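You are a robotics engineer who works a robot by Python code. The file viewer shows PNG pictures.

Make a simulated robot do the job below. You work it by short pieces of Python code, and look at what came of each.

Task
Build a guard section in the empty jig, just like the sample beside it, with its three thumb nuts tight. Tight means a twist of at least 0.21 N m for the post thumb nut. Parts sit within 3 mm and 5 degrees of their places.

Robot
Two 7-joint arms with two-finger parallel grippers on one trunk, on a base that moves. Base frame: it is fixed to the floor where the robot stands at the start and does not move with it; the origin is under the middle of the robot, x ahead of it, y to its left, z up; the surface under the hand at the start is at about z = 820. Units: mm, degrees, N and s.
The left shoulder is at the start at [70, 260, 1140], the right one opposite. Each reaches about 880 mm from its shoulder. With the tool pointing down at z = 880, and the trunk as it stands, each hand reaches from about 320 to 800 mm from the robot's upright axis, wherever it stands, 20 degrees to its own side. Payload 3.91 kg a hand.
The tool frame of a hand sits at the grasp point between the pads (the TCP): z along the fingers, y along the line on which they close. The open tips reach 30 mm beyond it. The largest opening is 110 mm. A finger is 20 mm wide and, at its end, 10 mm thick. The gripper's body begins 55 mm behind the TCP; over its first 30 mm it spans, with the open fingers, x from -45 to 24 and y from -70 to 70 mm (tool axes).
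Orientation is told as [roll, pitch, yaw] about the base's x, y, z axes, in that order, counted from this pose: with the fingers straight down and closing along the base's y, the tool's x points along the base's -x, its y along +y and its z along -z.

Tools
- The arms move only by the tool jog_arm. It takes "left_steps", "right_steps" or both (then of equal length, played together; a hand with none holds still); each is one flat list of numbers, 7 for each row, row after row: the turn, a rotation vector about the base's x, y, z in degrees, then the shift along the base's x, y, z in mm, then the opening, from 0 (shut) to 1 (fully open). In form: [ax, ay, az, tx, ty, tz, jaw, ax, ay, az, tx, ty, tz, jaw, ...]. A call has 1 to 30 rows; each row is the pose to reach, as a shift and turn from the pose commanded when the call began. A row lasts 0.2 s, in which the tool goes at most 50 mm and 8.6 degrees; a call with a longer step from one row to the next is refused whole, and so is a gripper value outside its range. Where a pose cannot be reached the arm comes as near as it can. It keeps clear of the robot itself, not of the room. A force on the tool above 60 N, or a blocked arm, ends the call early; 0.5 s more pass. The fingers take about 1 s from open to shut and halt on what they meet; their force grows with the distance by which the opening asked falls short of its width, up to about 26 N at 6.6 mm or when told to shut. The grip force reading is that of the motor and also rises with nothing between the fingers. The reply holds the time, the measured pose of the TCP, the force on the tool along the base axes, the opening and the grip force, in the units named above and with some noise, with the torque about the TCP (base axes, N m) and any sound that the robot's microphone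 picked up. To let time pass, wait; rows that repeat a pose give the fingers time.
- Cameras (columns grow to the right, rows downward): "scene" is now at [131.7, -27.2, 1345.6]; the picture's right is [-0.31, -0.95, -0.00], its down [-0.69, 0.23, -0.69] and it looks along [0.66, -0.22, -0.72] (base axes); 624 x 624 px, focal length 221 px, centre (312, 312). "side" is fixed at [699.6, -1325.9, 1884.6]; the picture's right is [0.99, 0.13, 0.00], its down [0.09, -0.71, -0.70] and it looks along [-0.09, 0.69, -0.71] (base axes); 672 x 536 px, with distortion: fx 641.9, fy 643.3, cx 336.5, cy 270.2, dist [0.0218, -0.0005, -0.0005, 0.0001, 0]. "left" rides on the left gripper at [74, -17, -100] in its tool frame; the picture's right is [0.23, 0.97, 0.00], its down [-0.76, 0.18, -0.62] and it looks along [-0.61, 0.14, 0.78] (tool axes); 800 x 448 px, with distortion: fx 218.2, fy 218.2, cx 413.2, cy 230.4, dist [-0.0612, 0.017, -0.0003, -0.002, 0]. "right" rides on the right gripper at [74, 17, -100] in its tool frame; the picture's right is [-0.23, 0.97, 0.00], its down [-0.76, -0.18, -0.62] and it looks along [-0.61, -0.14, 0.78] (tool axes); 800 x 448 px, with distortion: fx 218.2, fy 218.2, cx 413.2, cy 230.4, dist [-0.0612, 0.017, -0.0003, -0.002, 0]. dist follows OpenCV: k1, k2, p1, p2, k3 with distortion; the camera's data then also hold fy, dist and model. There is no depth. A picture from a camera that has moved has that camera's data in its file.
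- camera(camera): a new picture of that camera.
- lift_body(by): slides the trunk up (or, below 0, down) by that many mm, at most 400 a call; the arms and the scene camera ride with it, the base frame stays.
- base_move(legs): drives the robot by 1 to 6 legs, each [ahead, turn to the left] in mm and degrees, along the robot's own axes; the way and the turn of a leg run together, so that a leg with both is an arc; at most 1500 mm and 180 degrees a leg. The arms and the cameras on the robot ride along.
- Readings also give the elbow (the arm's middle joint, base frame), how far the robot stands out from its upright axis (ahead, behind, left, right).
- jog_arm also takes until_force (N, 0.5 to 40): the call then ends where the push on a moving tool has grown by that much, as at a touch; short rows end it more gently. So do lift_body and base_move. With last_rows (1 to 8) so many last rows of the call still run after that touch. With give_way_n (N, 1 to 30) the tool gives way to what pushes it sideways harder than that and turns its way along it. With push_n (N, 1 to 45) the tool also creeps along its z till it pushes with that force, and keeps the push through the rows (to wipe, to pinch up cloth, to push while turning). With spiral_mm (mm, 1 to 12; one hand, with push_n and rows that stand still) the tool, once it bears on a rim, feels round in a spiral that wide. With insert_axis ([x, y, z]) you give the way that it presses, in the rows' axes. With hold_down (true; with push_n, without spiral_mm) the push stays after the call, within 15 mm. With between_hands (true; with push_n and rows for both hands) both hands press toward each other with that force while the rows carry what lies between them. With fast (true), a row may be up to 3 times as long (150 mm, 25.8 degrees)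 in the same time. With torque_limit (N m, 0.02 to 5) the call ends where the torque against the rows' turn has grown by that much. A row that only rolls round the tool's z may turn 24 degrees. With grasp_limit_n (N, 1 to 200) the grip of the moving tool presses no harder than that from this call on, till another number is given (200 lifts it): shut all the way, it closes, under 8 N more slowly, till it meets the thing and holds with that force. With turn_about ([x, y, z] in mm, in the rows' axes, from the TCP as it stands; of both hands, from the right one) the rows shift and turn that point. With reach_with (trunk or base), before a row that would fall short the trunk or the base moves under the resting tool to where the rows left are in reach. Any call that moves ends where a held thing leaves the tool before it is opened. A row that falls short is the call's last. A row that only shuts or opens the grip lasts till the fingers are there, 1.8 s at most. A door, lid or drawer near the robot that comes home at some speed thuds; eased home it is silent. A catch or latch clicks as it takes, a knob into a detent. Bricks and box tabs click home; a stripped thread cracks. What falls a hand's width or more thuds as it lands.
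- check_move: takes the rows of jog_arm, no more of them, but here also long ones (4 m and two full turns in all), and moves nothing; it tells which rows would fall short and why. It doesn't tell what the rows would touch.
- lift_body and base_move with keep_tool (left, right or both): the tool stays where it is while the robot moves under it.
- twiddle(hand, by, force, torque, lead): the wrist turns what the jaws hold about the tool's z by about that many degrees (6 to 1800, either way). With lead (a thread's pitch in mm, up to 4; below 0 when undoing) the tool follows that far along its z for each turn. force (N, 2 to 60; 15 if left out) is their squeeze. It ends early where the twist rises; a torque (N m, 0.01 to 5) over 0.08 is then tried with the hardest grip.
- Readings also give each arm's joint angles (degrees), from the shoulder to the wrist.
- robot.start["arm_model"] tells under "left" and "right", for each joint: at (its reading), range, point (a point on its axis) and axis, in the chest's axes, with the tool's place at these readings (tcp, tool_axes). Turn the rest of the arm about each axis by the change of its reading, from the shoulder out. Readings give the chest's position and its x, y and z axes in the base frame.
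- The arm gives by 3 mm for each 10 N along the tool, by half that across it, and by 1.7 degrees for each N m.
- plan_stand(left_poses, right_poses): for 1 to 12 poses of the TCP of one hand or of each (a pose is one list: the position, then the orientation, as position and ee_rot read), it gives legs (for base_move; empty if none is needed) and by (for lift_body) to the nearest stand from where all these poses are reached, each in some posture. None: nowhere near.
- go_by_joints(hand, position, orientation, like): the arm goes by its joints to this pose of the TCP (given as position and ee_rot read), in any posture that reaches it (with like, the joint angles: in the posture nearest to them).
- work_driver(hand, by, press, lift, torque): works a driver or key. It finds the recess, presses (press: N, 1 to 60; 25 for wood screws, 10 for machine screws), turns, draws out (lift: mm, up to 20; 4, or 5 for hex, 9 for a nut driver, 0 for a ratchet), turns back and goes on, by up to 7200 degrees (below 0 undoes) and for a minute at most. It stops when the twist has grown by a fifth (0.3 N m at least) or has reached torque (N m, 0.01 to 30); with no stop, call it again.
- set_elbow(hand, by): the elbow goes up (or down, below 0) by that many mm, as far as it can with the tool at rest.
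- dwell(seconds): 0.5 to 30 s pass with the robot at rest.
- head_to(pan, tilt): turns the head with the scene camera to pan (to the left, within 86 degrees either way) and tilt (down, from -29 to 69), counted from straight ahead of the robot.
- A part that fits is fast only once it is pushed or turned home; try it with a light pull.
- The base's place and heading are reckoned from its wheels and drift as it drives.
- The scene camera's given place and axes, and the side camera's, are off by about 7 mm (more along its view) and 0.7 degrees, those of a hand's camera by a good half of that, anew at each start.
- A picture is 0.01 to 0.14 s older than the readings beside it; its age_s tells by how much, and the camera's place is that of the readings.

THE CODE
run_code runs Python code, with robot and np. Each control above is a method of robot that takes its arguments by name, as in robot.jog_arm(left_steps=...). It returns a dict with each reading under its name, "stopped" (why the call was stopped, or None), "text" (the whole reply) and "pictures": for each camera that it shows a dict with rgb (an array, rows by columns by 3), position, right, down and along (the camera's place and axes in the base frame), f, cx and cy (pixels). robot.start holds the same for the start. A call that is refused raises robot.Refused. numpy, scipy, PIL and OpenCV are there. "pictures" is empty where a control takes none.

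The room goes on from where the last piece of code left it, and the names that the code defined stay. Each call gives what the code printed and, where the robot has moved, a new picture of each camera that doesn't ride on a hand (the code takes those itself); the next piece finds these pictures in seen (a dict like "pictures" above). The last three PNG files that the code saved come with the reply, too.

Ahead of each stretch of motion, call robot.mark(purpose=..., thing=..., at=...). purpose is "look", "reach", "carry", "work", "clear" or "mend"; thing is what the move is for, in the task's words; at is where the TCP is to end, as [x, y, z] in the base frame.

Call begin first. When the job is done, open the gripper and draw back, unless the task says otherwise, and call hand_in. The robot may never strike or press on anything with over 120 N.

Request:
begin()

```text
The code runs in /workdir/runs/start0.
clock: 0.0
left_position: [455.9, -31.3, 1184.3]
left_ee_rot: [0.0, 0.0, -0.1]
left_contact_force: [0.5, -0.2, 0.1]
left_torque: [-0.03, -0.01, 0.06]
left_width: 110.1
left_grip_force: 0.1
left_joint angles: [149.3, -8.7, -121.6, 84.1, -51.8, 62.1, -172.1]
left_elbow: [272.8, 178.9, 1450.8]
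right_position: [438.9, -457.1, 1162.3]
right_ee_rot: [0.0, 0.0, 0.1]
right_contact_force: [0.7, -0.2, 0.2]
right_torque: [0.0, 0.01, 0.03]
right_width: 109.8
right_grip_force: 0.0
right_joint angles: [-16.8, 141.7, 22.1, 100.2, -75.1, 47.1, 125.1]
right_elbow: [181.8, -484.9, 1422.0]
trunk travel left (down, up): [-650.0, 290.0]
robot x, y, heading: [-2.9, 1.3, 0.3]
stands out: [502.0, 284.0, 325.0, 567.0]
chest position: [0.9, -0.5, 1139.7]
chest axes: [[1.0, 0.0, -0.0001], [0.0, 1.0, 0.0002], [0.0001, -0.0002, 1.0]]
head pan, tilt: [-18.2, 46.3]
at 0 s; pictures: scene, side
```

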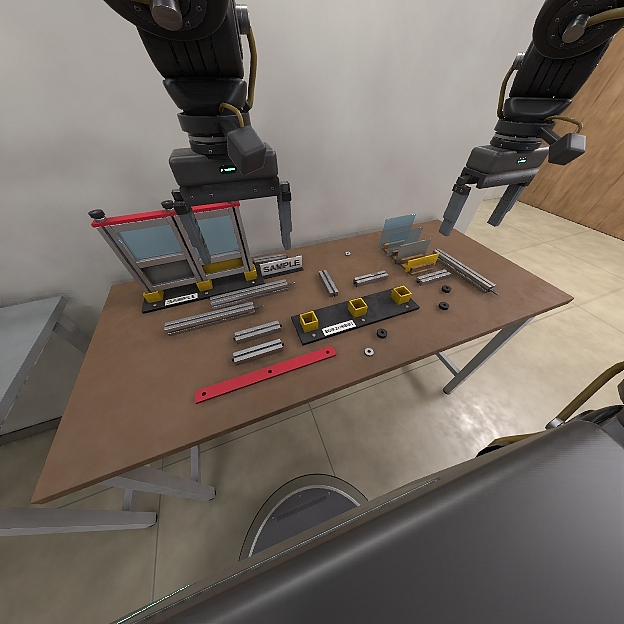

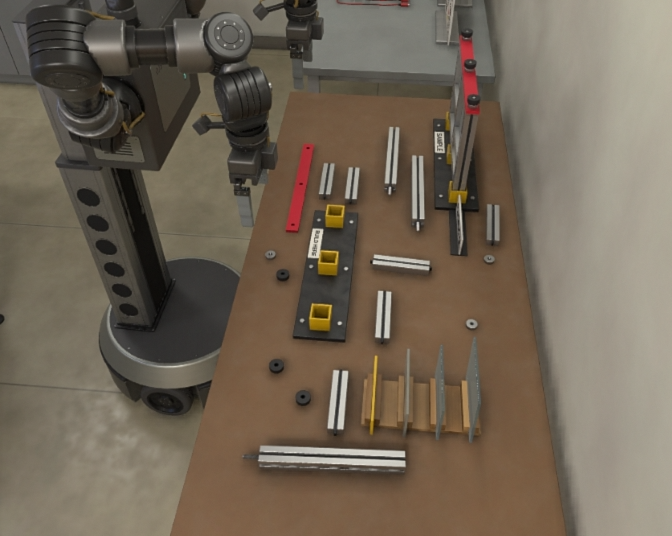

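```python
import numpy as np, cv2, os, json
from PIL import Image
print(os.getcwd())
S=robot.start
print(S.keys())
for k,v in S['pictures'].items():
    print(k,{a:(b if a!='rgb' else b.shape) for a,b in v.items()})
print(S['arm_model'])
def save(img,name,box=None,s=1):
    if box is not None:
        img=img[box[1]:box[3],box[0]:box[2]]
    if s!=1:
        img=cv2.resize(img,None,fx=s,fy=s,interpolation=cv2.INTER_CUBIC)
    Image.fromarray(img).save(name)
L0=robot.camera(camera='left'); R0=robot.camera(camera='right')
print(L0.keys())
for r in (L0,R0):
  for k,v in r['pictures'].items():
    print(k,{a:(b if a!='rgb' else b.shape) for a,b in v.items()})
save(S['pictures']['scene']['rgb'],'a.png',(70,180,330,420),4.5)
save(L0['pictures']['left']['rgb'],'b.png',None,2)
save(R0['pictures']['right']['rgb'],'c.png',None,2)
```

```text
/workdir/runs/start0
dict_keys(['stopped', 'text', 'clock', 'left_position', 'left_ee_rot', 'left_contact_force', 'left_torque', 'left_width', 'left_grip_force', 'left_joint angles', 'left_elbow', 'right_position', 'right_ee_rot', 'right_contact_force', 'right_torque', 'right_width', 'right_grip_force', 'right_joint angles', 'right_elbow', 'trunk travel left (down, up)', 'robot x, y, heading', 'stands out', 'chest position', 'chest axes', 'head pan, tilt', 'pictures', 'arm_model'])
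scene {'position': array([ 131.7,  -27.2, 1345.6]), 'right': array([-3.127e-01, -9.498e-01, -2.000e-04]), 'down': array([-0.6873,  0.2264, -0.6902]), 'along': array([ 0.6556, -0.2157, -0.7237]), 'f': 220.7, 'cx': 312.0, 'cy': 312.0, 'age_s': 0.084, 'rgb': (624, 624, 3)}
right {'position': array([ 366.7, -438. , 1261.6]), 'right': array([2.280e-01, 9.737e-01, 8.000e-04]), 'down': array([ 0.7614, -0.1788,  0.6232]), 'along': array([ 0.6069, -0.1415, -0.7821]), 'f': 218.2, 'cx': 413.2, 'cy': 230.4, 'fy': 218.2, 'dist': array([-0.0612,  0.017 , -0.0003, -0.002 ,  0.    ]), 'model': 'radial', 'age_s': 0.095, 'rgb': (448, 800, 3)}
left {'position': array([ 380.9,  -50.1, 1284.1]), 'right': array([-0.2279,  0.9736,  0.0014]), 'down': array([0.7614, 0.1773, 0.6236]), 'along': array([ 0.607 ,  0.1431, -0.7818]), 'f': 218.2, 'cx': 413.2, 'cy': 230.4, 'fy': 218.2, 'dist': array([-0.0612,  0.017 , -0.0003, -0.002 ,  0.    ]), 'model': 'radial', 'age_s': 0.095, 'rgb': (448, 800, 3)}
side {'position': array([  699.6, -1325.9,  1884.6]), 'right': array([0.9915, 0.1297, 0.    ]), 'down': array([ 0.0925, -0.7072, -0.7009]), 'along': array([-0.0909,  0.695 , -0.7132]), 'f': 641.9, 'cx': 336.5, 'cy': 270.2, 'fy': 643.3, 'dist': array([ 0.0218, -0.0005, -0.0005,  0.0001,  0.    ]), 'model': 'radial', 'age_s': 0.098, 'rgb': (536, 672, 3)}
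{'left': {'at': [149.26, -8.69, -121.57, 84.15, -51.82, 62.12, -172.11], 'range': [[-66.0, 170.0], [-23.0, 147.0], [-147.0, 147.0], [2.0, 144.0], [-84.0, 84.0], [-115.0, 115.0], [-172.0, 172.0]], 'point': [[69.8, 188.0, 0.0], [69.8, 260.4, 0.0], [127.2, 243.3, 96.5], [272.9, 177.2, 309.8], [388.0, -22.8, 270.1], [455.8, -32.2, 233.8], [455.8, -32.2, 178.8]], 'axis': [[0.0, -1.0, 0.0002], [-0.8595, 0.0001, 0.5111], [-0.5052, 0.1508, -0.8497], [0.7727, 0.5174, -0.3676], [-0.4634, 0.0642, -0.8838], [0.1368, 0.9906, 0.0002], [0.0002, -0.0003, 1.0]], 'slides': [False, False, False, False, False, False, False], 'tcp': [455.8, -32.1, 43.8], 'tool_axes': [[-1.0, -0.0005, 0.0002], [-0.0005, 1.0, 0.0003], [-0.0002, 0.0003, -1.0]]}, 'right': {'at': [-16.75, 141.72, 22.14, 100.16, -75.1, 47.06, 125.08], 'range': [[-66.0, 170.0], [-23.0, 147.0], [-147.0, 147.0], [2.0, 144.0], [-84.0, 84.0], [-115.0, 115.0], [-172.0, 172.0]], 'point': [[69.8, -187.5, 0.1], [69.8, -259.9, 0.1], [95.5, -330.2, 85.5], [185.0, -485.1, 283.3], [405.9, -409.4, 265.4], [438.5, -455.9, 212.6], [438.5, -456.0, 157.6]], 'axis': [[0.0, -1.0, 0.0002], [-0.9576, 0.0001, 0.2881], [0.2262, -0.6193, 0.7519], [-0.1956, 0.7273, 0.6579], [0.3909, -0.5574, 0.7325], [0.8188, 0.574, -0.0001], [0.0002, -0.0005, -1.0]], 'slides': [False, False, False, False, False, False, False], 'tcp': [438.5, -456.0, 22.6], 'tool_axes': [[-1.0, 0.0008, -0.0002], [0.0008, 1.0, -0.0005], [0.0002, -0.0005, -1.0]]}}
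dict_keys(['stopped', 'text', 'taken', 'pictures'])
left {'position': array([ 380.9,  -50.1, 1284.1]), 'right': array([-0.2279,  0.9736,  0.0014]), 'down': array([0.7614, 0.1773, 0.6236]), 'along': array([ 0.607 ,  0.1431, -0.7818]), 'f': 218.2, 'cx': 413.2, 'cy': 230.4, 'fy': 218.2, 'dist': array([-0.0612,  0.017 , -0.0003, -0.002 ,  0.    ]), 'model': 'radial', 'age_s': 0.095, 'rgb': (448, 800, 3)}
right {'position': array([ 366.7, -438. , 1261.6]), 'right': array([2.280e-01, 9.737e-01, 8.000e-04]), 'down': array([ 0.7614, -0.1788,  0.6232]), 'along': array([ 0.6069, -0.1415, -0.7821]), 'f': 218.2, 'cx': 413.2, 'cy': 230.4, 'fy': 218.2, 'dist': array([-0.0612,  0.017 , -0.0003, -0.002 ,  0.    ]), 'model': 'radial', 'age_s': 0.095, 'rgb': (448, 800, 3)}
at 0 s; pictures: a.png, b.png, c.png
```

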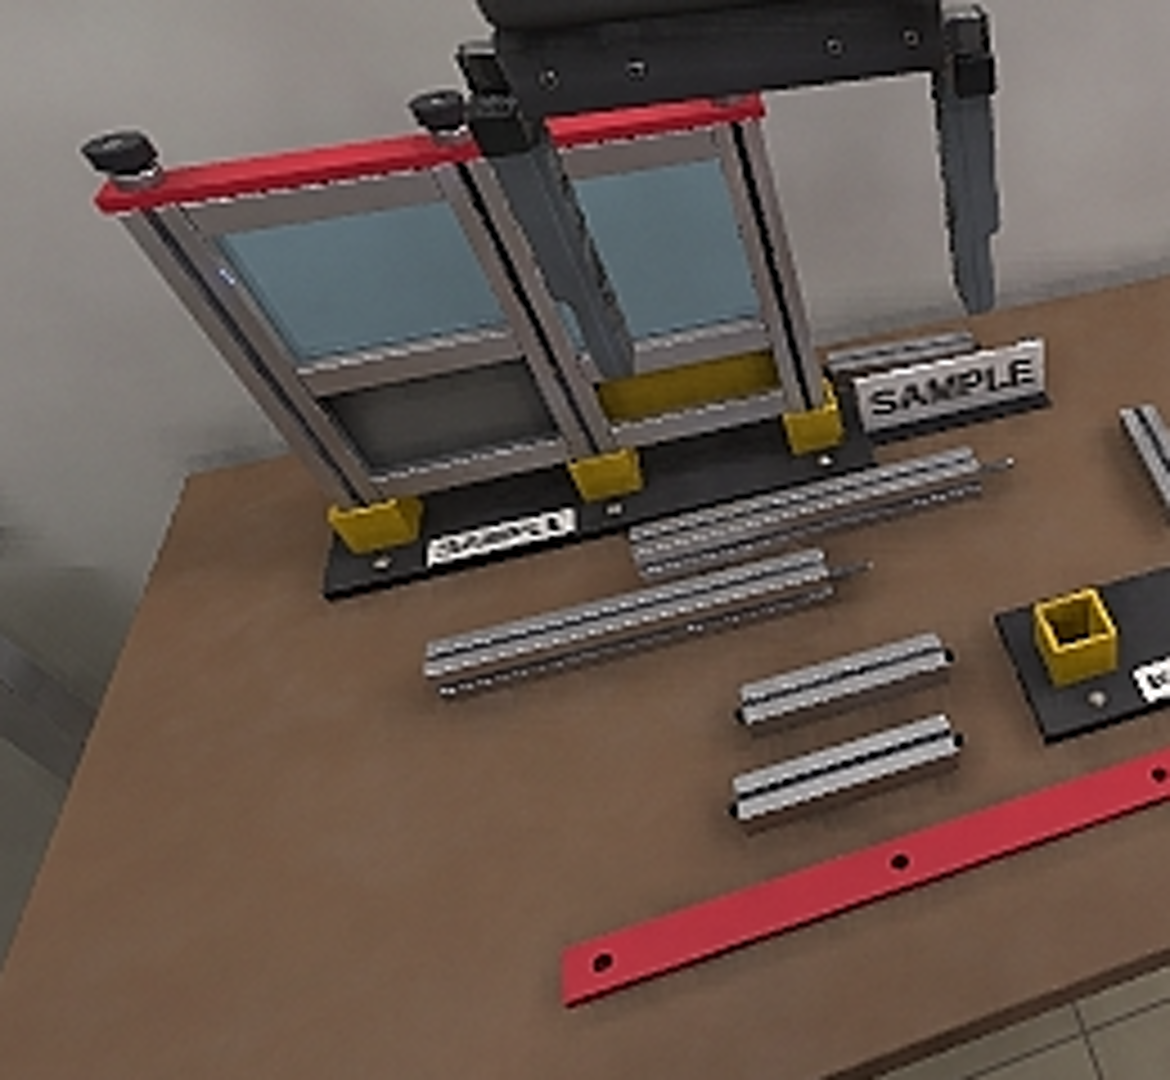

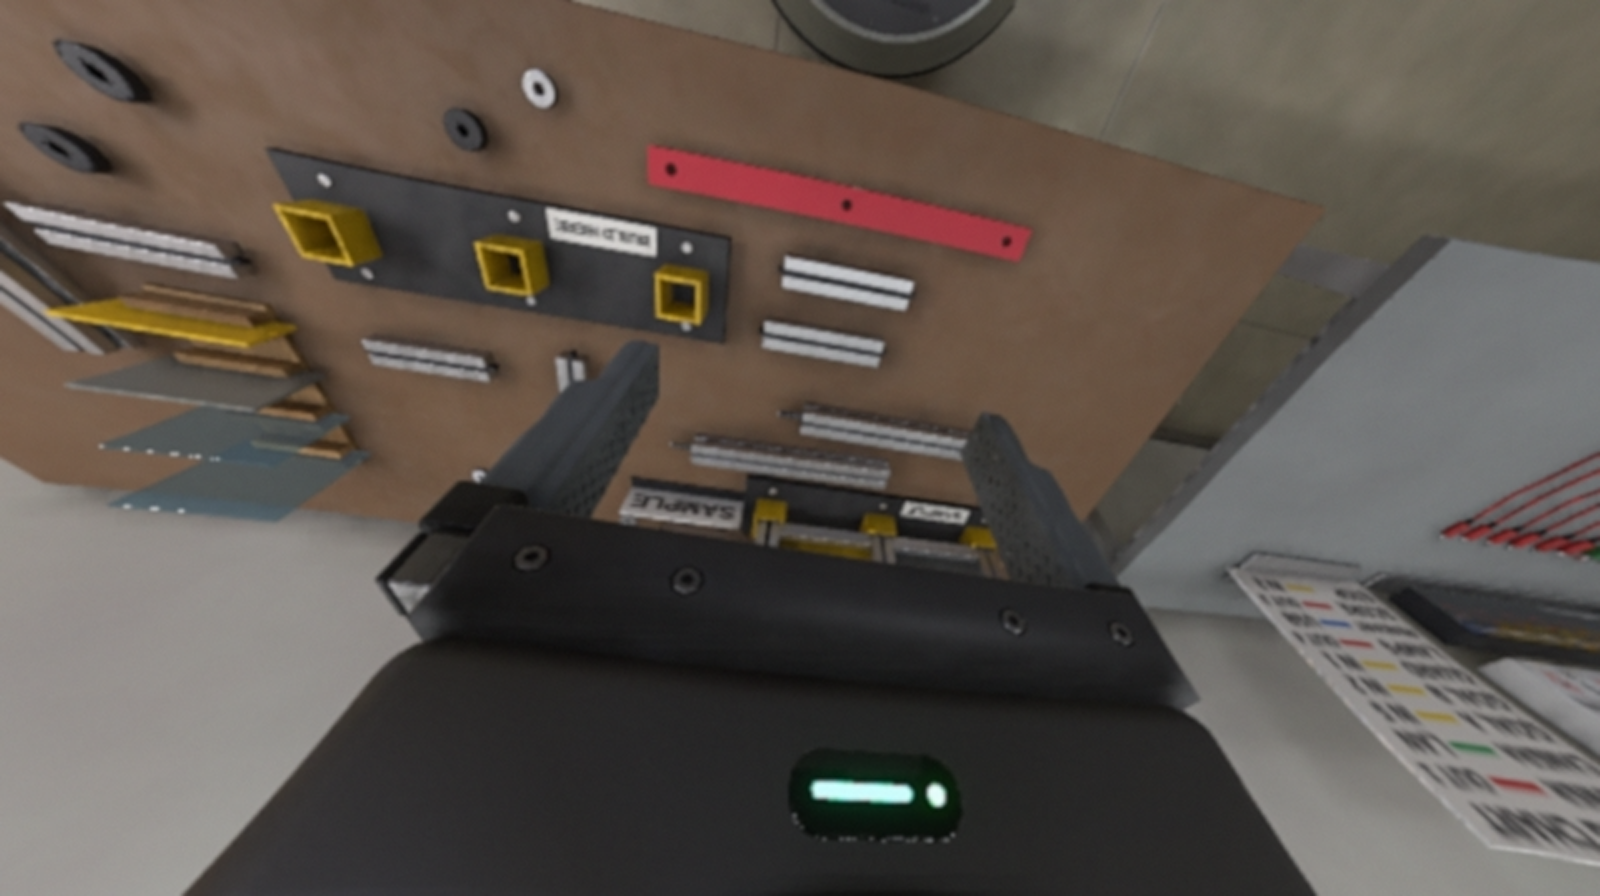

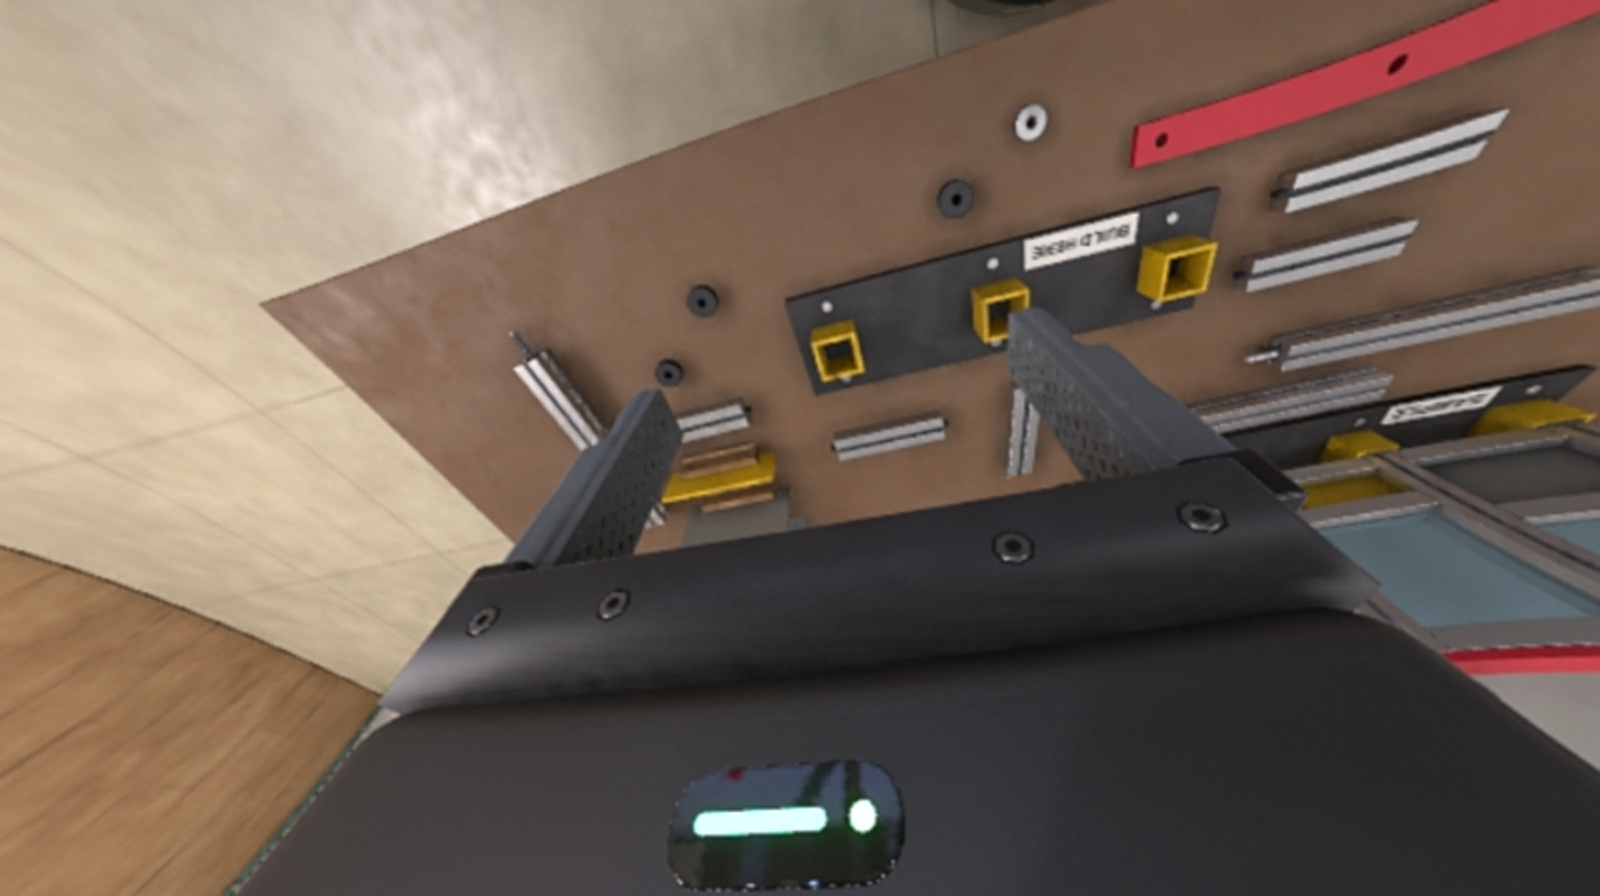

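```python
def avg(cam,n=6):
    ims=[];p=None
    for i in range(n):
        p=robot.camera(camera=cam)['pictures'][cam]; ims.append(p['rgb'].astype(np.float32))
    p=dict(p); p['rgb']=np.clip(np.mean(ims,0)+.5,0,255).astype(np.uint8); return p
P0={c:avg(c) for c in ['scene','side','left','right']}
save(P0['side']['rgb'],'a.png',(360,10,540,280),5)
save(P0['side']['rgb'],'b.png',(230,270,510,490),5)
save(P0['scene']['rgb'],'c.png',(280,200,520,370),6)
```

```text
at 0 s; pictures: a.png, b.png, c.png
```

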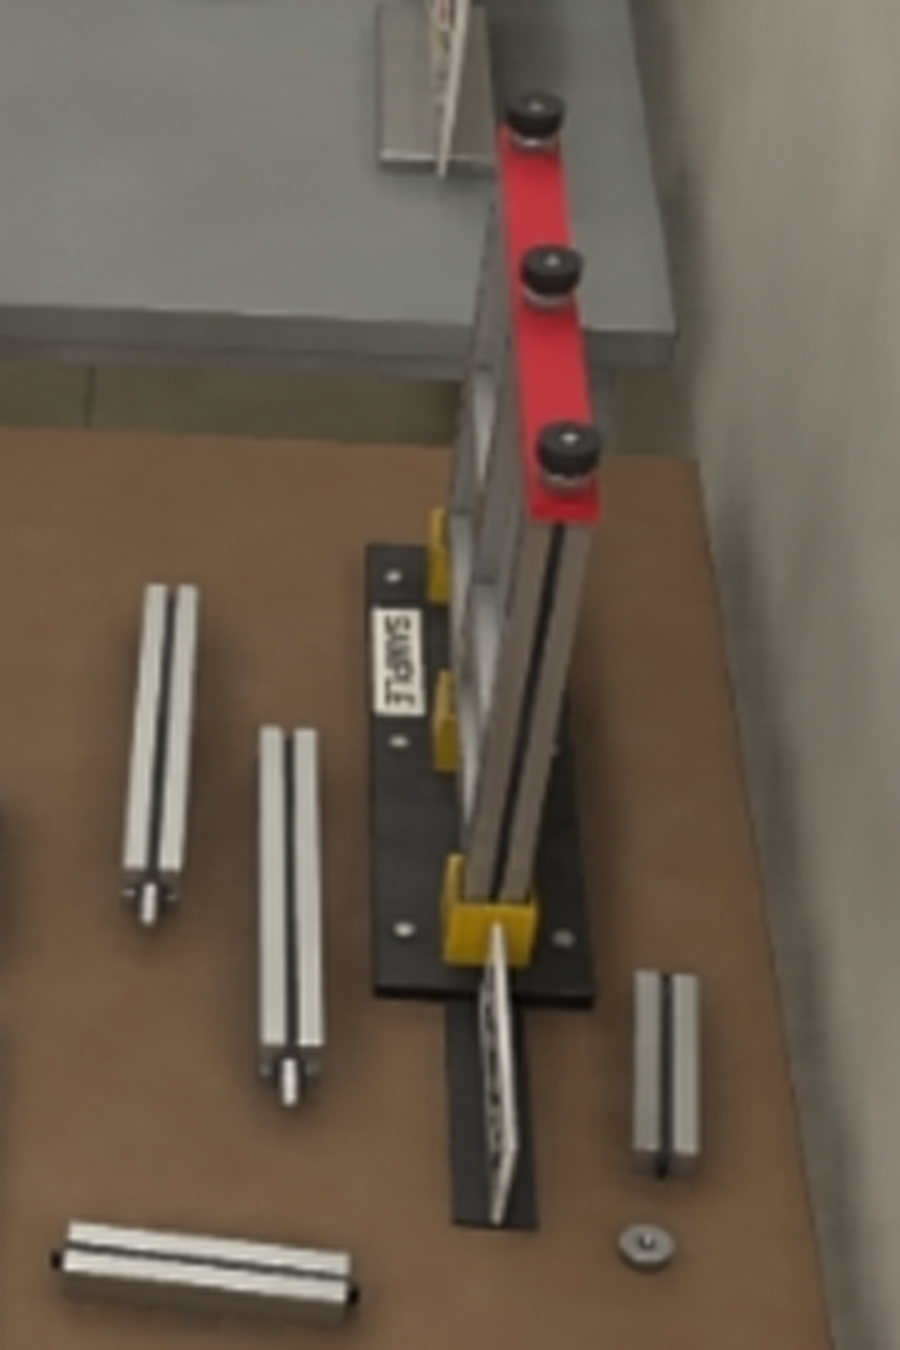

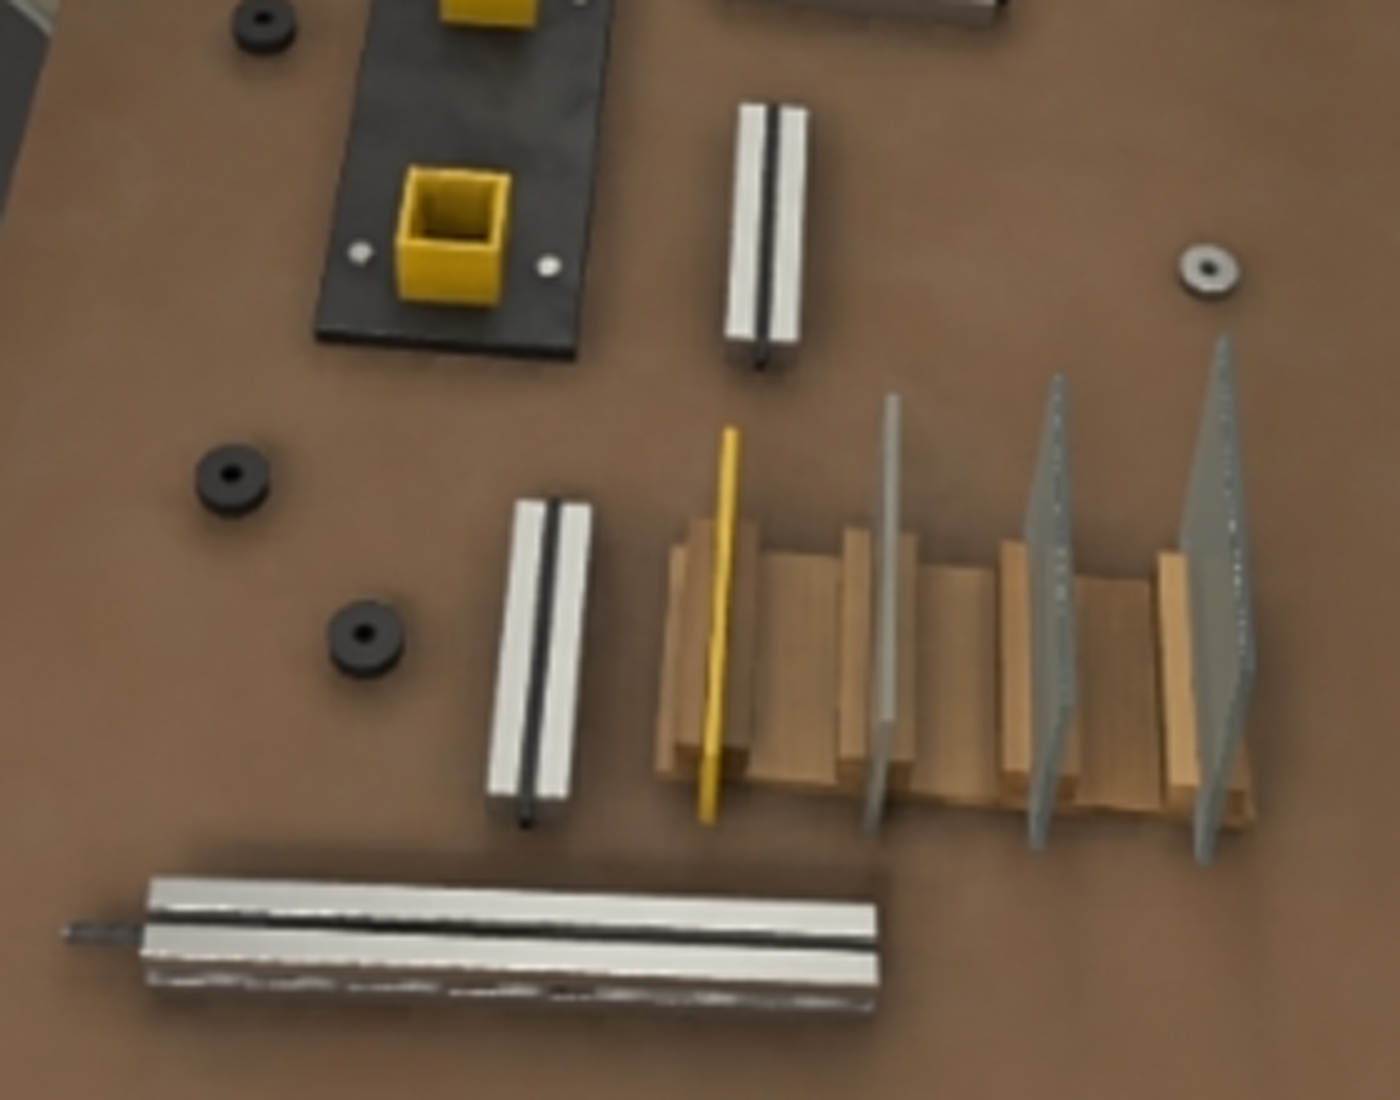

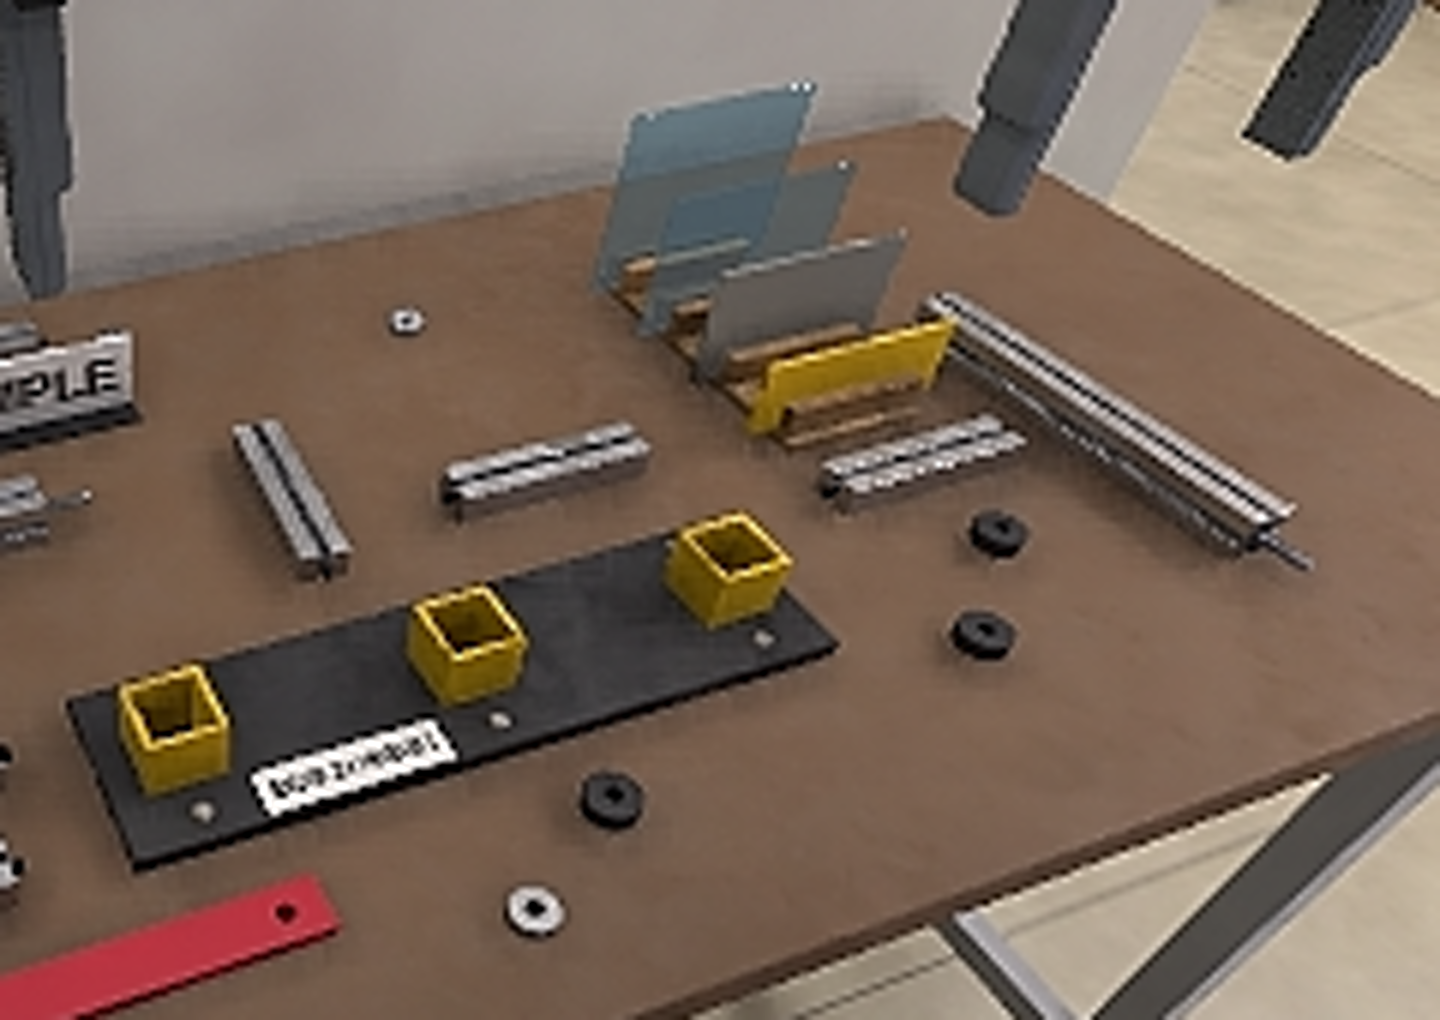

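```python
from scipy.spatial.transform import Rotation as Rot
from scipy.optimize import least_squares
def camR(p):
    M=np.array([p['right'],p['down'],p['along']],float)
    u,_,vt=np.linalg.svd(M); return u@vt
def KD(p):
    K=np.array([[p['f'],0,p['cx']],[0,p.get('fy',p['f']),p['cy']],[0,0,1.]]); D=np.array(p.get('dist',np.zeros(5)),float); return K,D
def proj(p,X):
    X=np.asarray(X,float); sh=X.shape[:-1]
    c=(X.reshape(-1,3)-p['position'])@camR(p).T
    K,D=KD(p); x=c[:,0]/c[:,2]; y=c[:,1]/c[:,2]; r2=x*x+y*y
    k=1+D[0]*r2+D[1]*r2**2+D[4]*r2**3
    xd=x*k+2*D[2]*x*y+D[3]*(r2+2*x*x); yd=y*k+D[2]*(r2+2*y*y)+2*D[3]*x*y
    uv=np.stack([K[0,0]*xd+K[0,2],K[1,1]*yd+K[1,2]],-1)
    uv[c[:,2]<=0]=-1e4
    return uv.reshape(sh+(2,))
def ray(p,uv):
    K,D=KD(p)
    n=cv2.undistortPointsIter(np.array(uv,float).reshape(-1,1,2),K,D,None,None,(3,100,1e-10)).reshape(-1,2)
    d=np.c_[n,np.ones(len(n))]@camR(p); d/=np.linalg.norm(d,axis=1)[:,None]
    return d[0] if np.ndim(uv)==1 else d
def onz(p,uv,z):
    d=ray(p,uv); t=(z-p['position'][2])/d[...,2]
    return p['position']+d*np.asarray(t)[...,None]
def onplane(p,uv,p0,n):
    d=ray(p,uv); t=((np.array(p0)-p['position'])@np.array(n))/(d@np.array(n))
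    return p['position']+d*np.asarray(t)[...,None]
def tri(obs):
    A=np.zeros((3,3));b=np.zeros(3)
    for p,uv in obs:
        d=ray(p,uv);M=np.eye(3)-np.outer(d,d);A+=M;b+=M@p['position']
    X=np.linalg.solve(A,b); return X,[np.round(proj(p,X)-np.array(uv),2) for p,uv in obs]
def ortho(p,z,xr,yr,s=2,grid=50):
    # picture: up = +x, left = +y
    xs=np.arange(xr[1],xr[0],-1/s); ys=np.arange(yr[1],yr[0],-1/s)
    Y,X=np.meshgrid(ys,xs); uv=proj(p,np.stack([X,Y,np.full_like(X,z)],-1)).astype(np.float32)
    im=cv2.remap(p['rgb'],uv[...,0],uv[...,1],cv2.INTER_CUBIC)
    if grid:
        ov=im.copy()
        for x in np.arange(np.ceil(xr[0]/grid)*grid,xr[1],grid):
            r=int(round((xr[1]-x)*s)); cv2.line(ov,(0,r),(im.shape[1],r),(0,255,255),1)
        for y in np.arange(np.ceil(yr[0]/grid)*grid,yr[1],grid):
            c=int(round((yr[1]-y)*s)); cv2.line(ov,(c,0),(c,im.shape[0]),(0,255,255),1)
        im=cv2.addWeighted(im,.75,ov,.25,0)
        for x in np.arange(np.ceil(xr[0]/grid)*grid,xr[1],grid):
            r=int(round((xr[1]-x)*s)); cv2.putText(im,'%g'%x,(2,r-2),0,.4,(0,255,0),1)
        for y in np.arange(np.ceil(yr[0]/grid)*grid,yr[1],grid):
            c=int(round((yr[1]-y)*s)); cv2.putText(im,'%g'%y,(c+2,12),0,.4,(0,255,0),1)
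    return im
np.set_printoptions(precision=2,suppress=True,linewidth=160)
save(ortho(P0['side'],820,(250,1050),(-850,550),1.1),'a.png')
save(ortho(P0['scene'],820,(250,1050),(-850,550),1.1),'b.png')
save(ortho(P0['left'],820,(250,1050),(-850,550),1.1),'c.png')
```

```text
at 0 s; pictures: a.png, b.png, c.png
```

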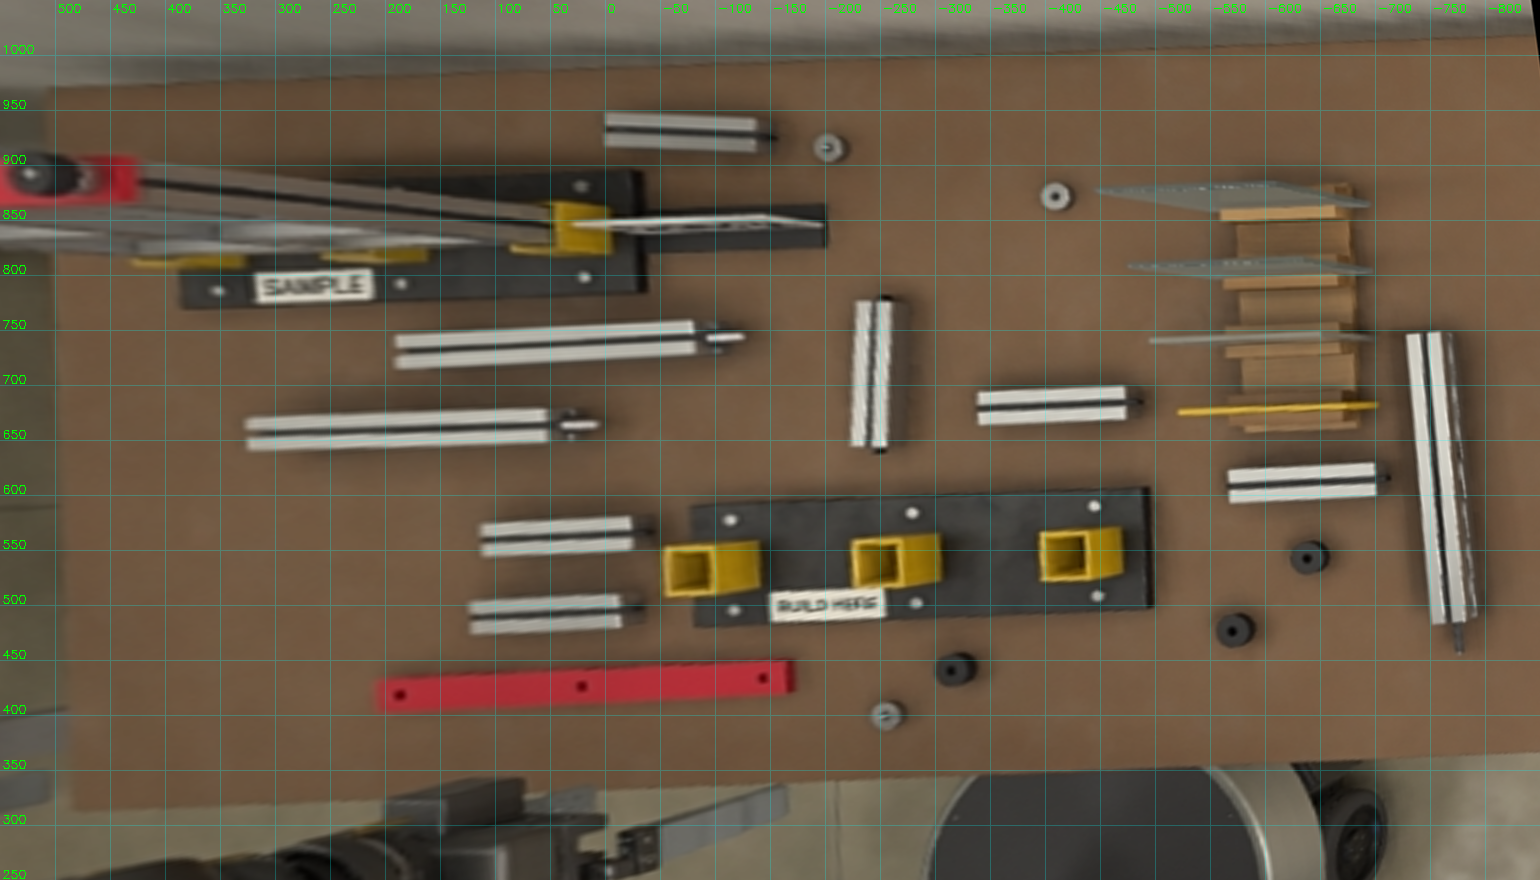

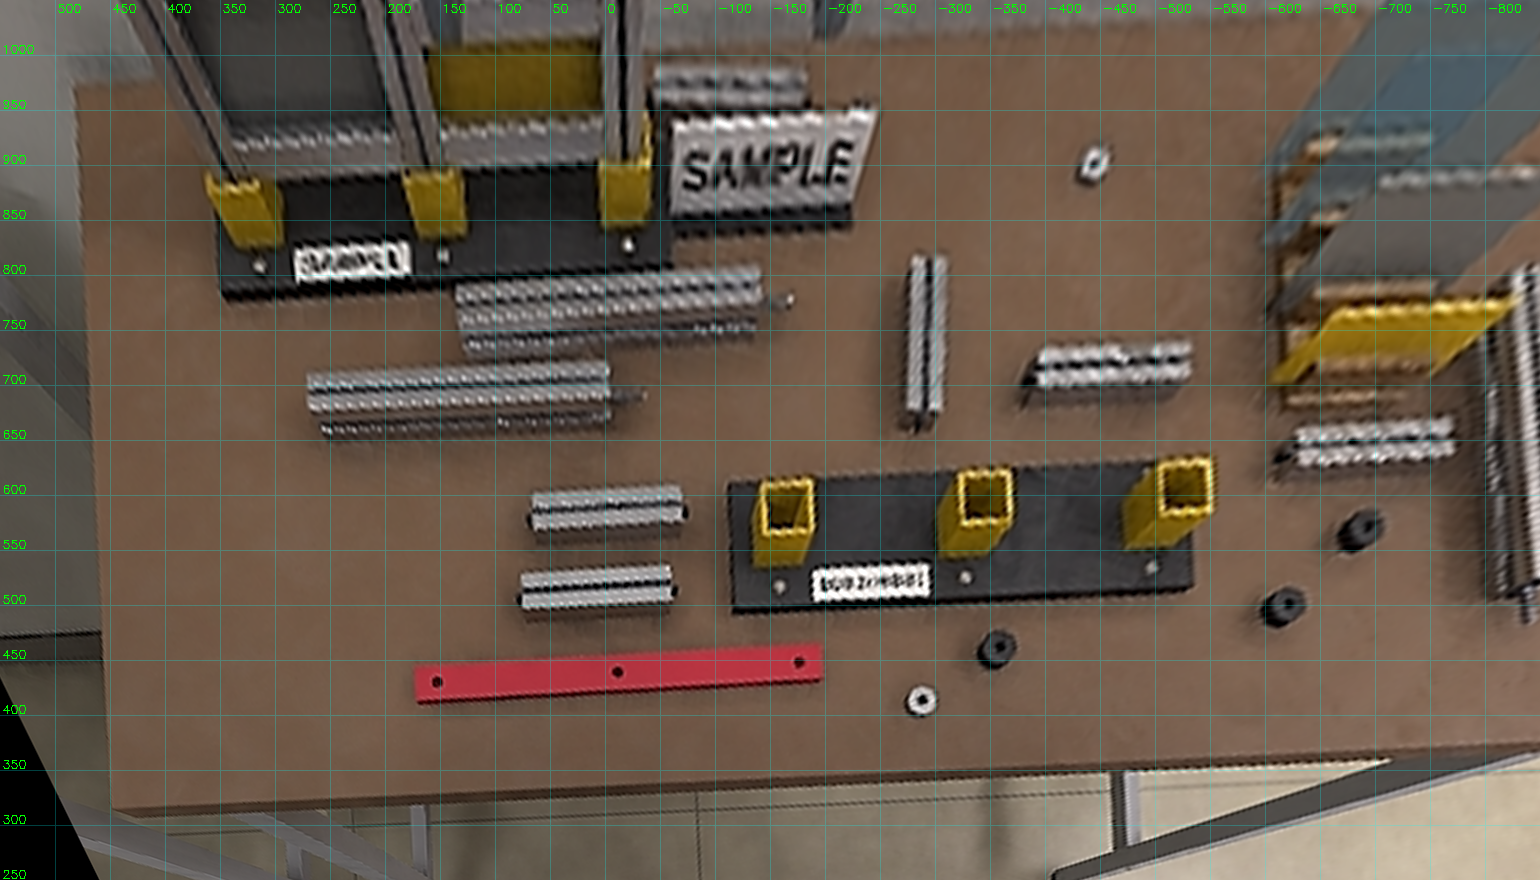

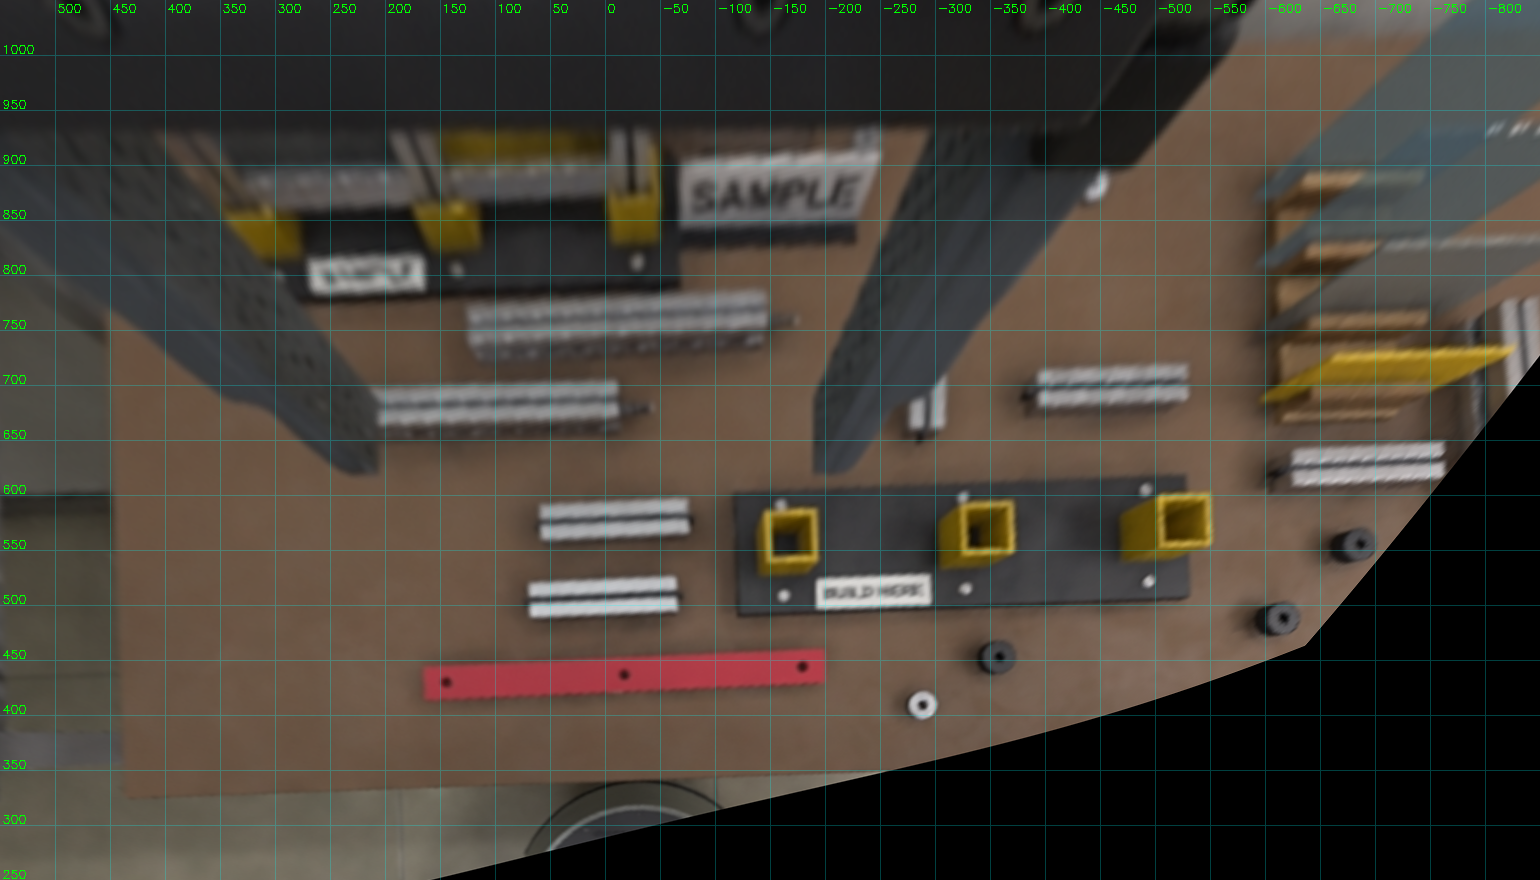

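```python
def gray(p): return p['rgb'].astype(np.float32).mean(2)
def blob(p,uv,sign=1,r=3,it=4,ch=None):
    g=gray(p) if ch is None else p['rgb'][...,ch].astype(np.float32)
    u=np.array(uv,float); s=8
    for i in range(it):
        xs=np.arange(-r*s,r*s+1)/s
        XX,YY=np.meshgrid(xs+u[0],xs+u[1])
        w=cv2.remap(g,XX.astype(np.float32),YY.astype(np.float32),cv2.INTER_CUBIC)*sign
        rr=np.hypot(XX-u[0],YY-u[1]); m=rr<=r
        bg=np.median(w[(rr>r*.8)&m]); pk=w[rr<r*.7].max()
        ww=np.clip(w-(bg+.35*(pk-bg)),0,None)*m
        if ww.sum()==0: break
        u=np.array([(ww*XX).sum(),(ww*YY).sum()])/ww.sum()
    return u
def tiles(items,half=10,s=6,cols=10,name='t.png'):
    T=[]
    for p,uv,lab in items:
        xs=(np.arange(2*half*s)-half*s)/s
        XX,YY=np.meshgrid(xs+uv[0],xs+uv[1])
        t=cv2.remap(p['rgb'],XX.astype(np.float32),YY.astype(np.float32),cv2.INTER_CUBIC)
        cv2.drawMarker(t,(half*s,half*s),(0,255,0),cv2.MARKER_CROSS,7,1); cv2.putText(t,lab,(2,12),0,.4,(0,255,255),1); T.append(t)
    while len(T)%cols: T.append(np.zeros_like(T[0]))
    save(np.vstack([np.hstack(T[i:i+cols]) for i in range(0,len(T),cols)]),name)
# rough picks, in the ortho pictures (px at 1.1 px/mm) of each camera
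def o2uv(p,c,r): return proj(p,np.array([1050-r/1.1,550-c/1.1,820.]))
picks={'side':{'j1n':(734,610),'j2n':(916,603),'j3n':(1097,596),'j1f':(730,520),'j2f':(912,513),'j3f':(1094,506),'h1':(400,695),'h2':(582,687),'h3':(763,678),'w1':(886,715),'w2':(1055,196),'n1':(951,670),'n2':(1232,631),'n3':(1307,558),'s1':(218,290),'s2':(401,284),'s3':(585,277)},
'scene':{'j1n':(779,586),'j2n':(965,577),'j3n':(1152,567),'h1':(437,682),'h2':(618,672),'h3':(799,662),'w1':(922,699),'w2':(1095,163),'n1':(1000,647),'n2':(1288,604),'n3':(1366,526),'s1':(260,266),'s2':(443,256),'s3':(628,245)},
'left':{'j1n':(784,595),'j2n':(966,589),'j3n':(1149,581),'j1f':(781,504),'j2f':(963,496),'j3f':(1146,489),'h1':(446,682),'h2':(624,674),'h3':(802,666),'w1':(923,705),'n1':(1000,656),'n2':(1283,618),'n3':(1359,544),'s2':(457,270),'s3':(637,262)}}
OBS={}
for c in picks:
    OBS[c]={k:o2uv(P0[c],*v) for k,v in picks[c].items()}
OBS['right']={k:np.array(v)/2-.25 for k,v in {'j1n':(1172,218),'j2n':(992,263),'j3n':(826,306),'h3':(1161,140),'h2':(1397,64),'w1':(1031,122),'n1':(956,199),'n2':(702,300),'n3':(668,373),'s1':(1534,389),'s2':(1360,422)}.items()}
items=[]
for c in OBS:
    for k in OBS[c]:
        sg=1 if k[0] in 'js' else -1
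        r=3.5 if k[0] in 'js' else (3.5 if k[0]=='h' else 2.5)
        if c=='scene': r*=.8
        if c=='right' and k=='h2': r=6
        OBS[c][k]=blob(P0[c],OBS[c][k],sg,r,ch=0 if k[0]=='h' else None)
        items.append((P0[c],OBS[c][k],c+' '+k))
tiles(items,half=10,s=7,cols=11)
```

```text
at 0 s; pictures: t.png
```

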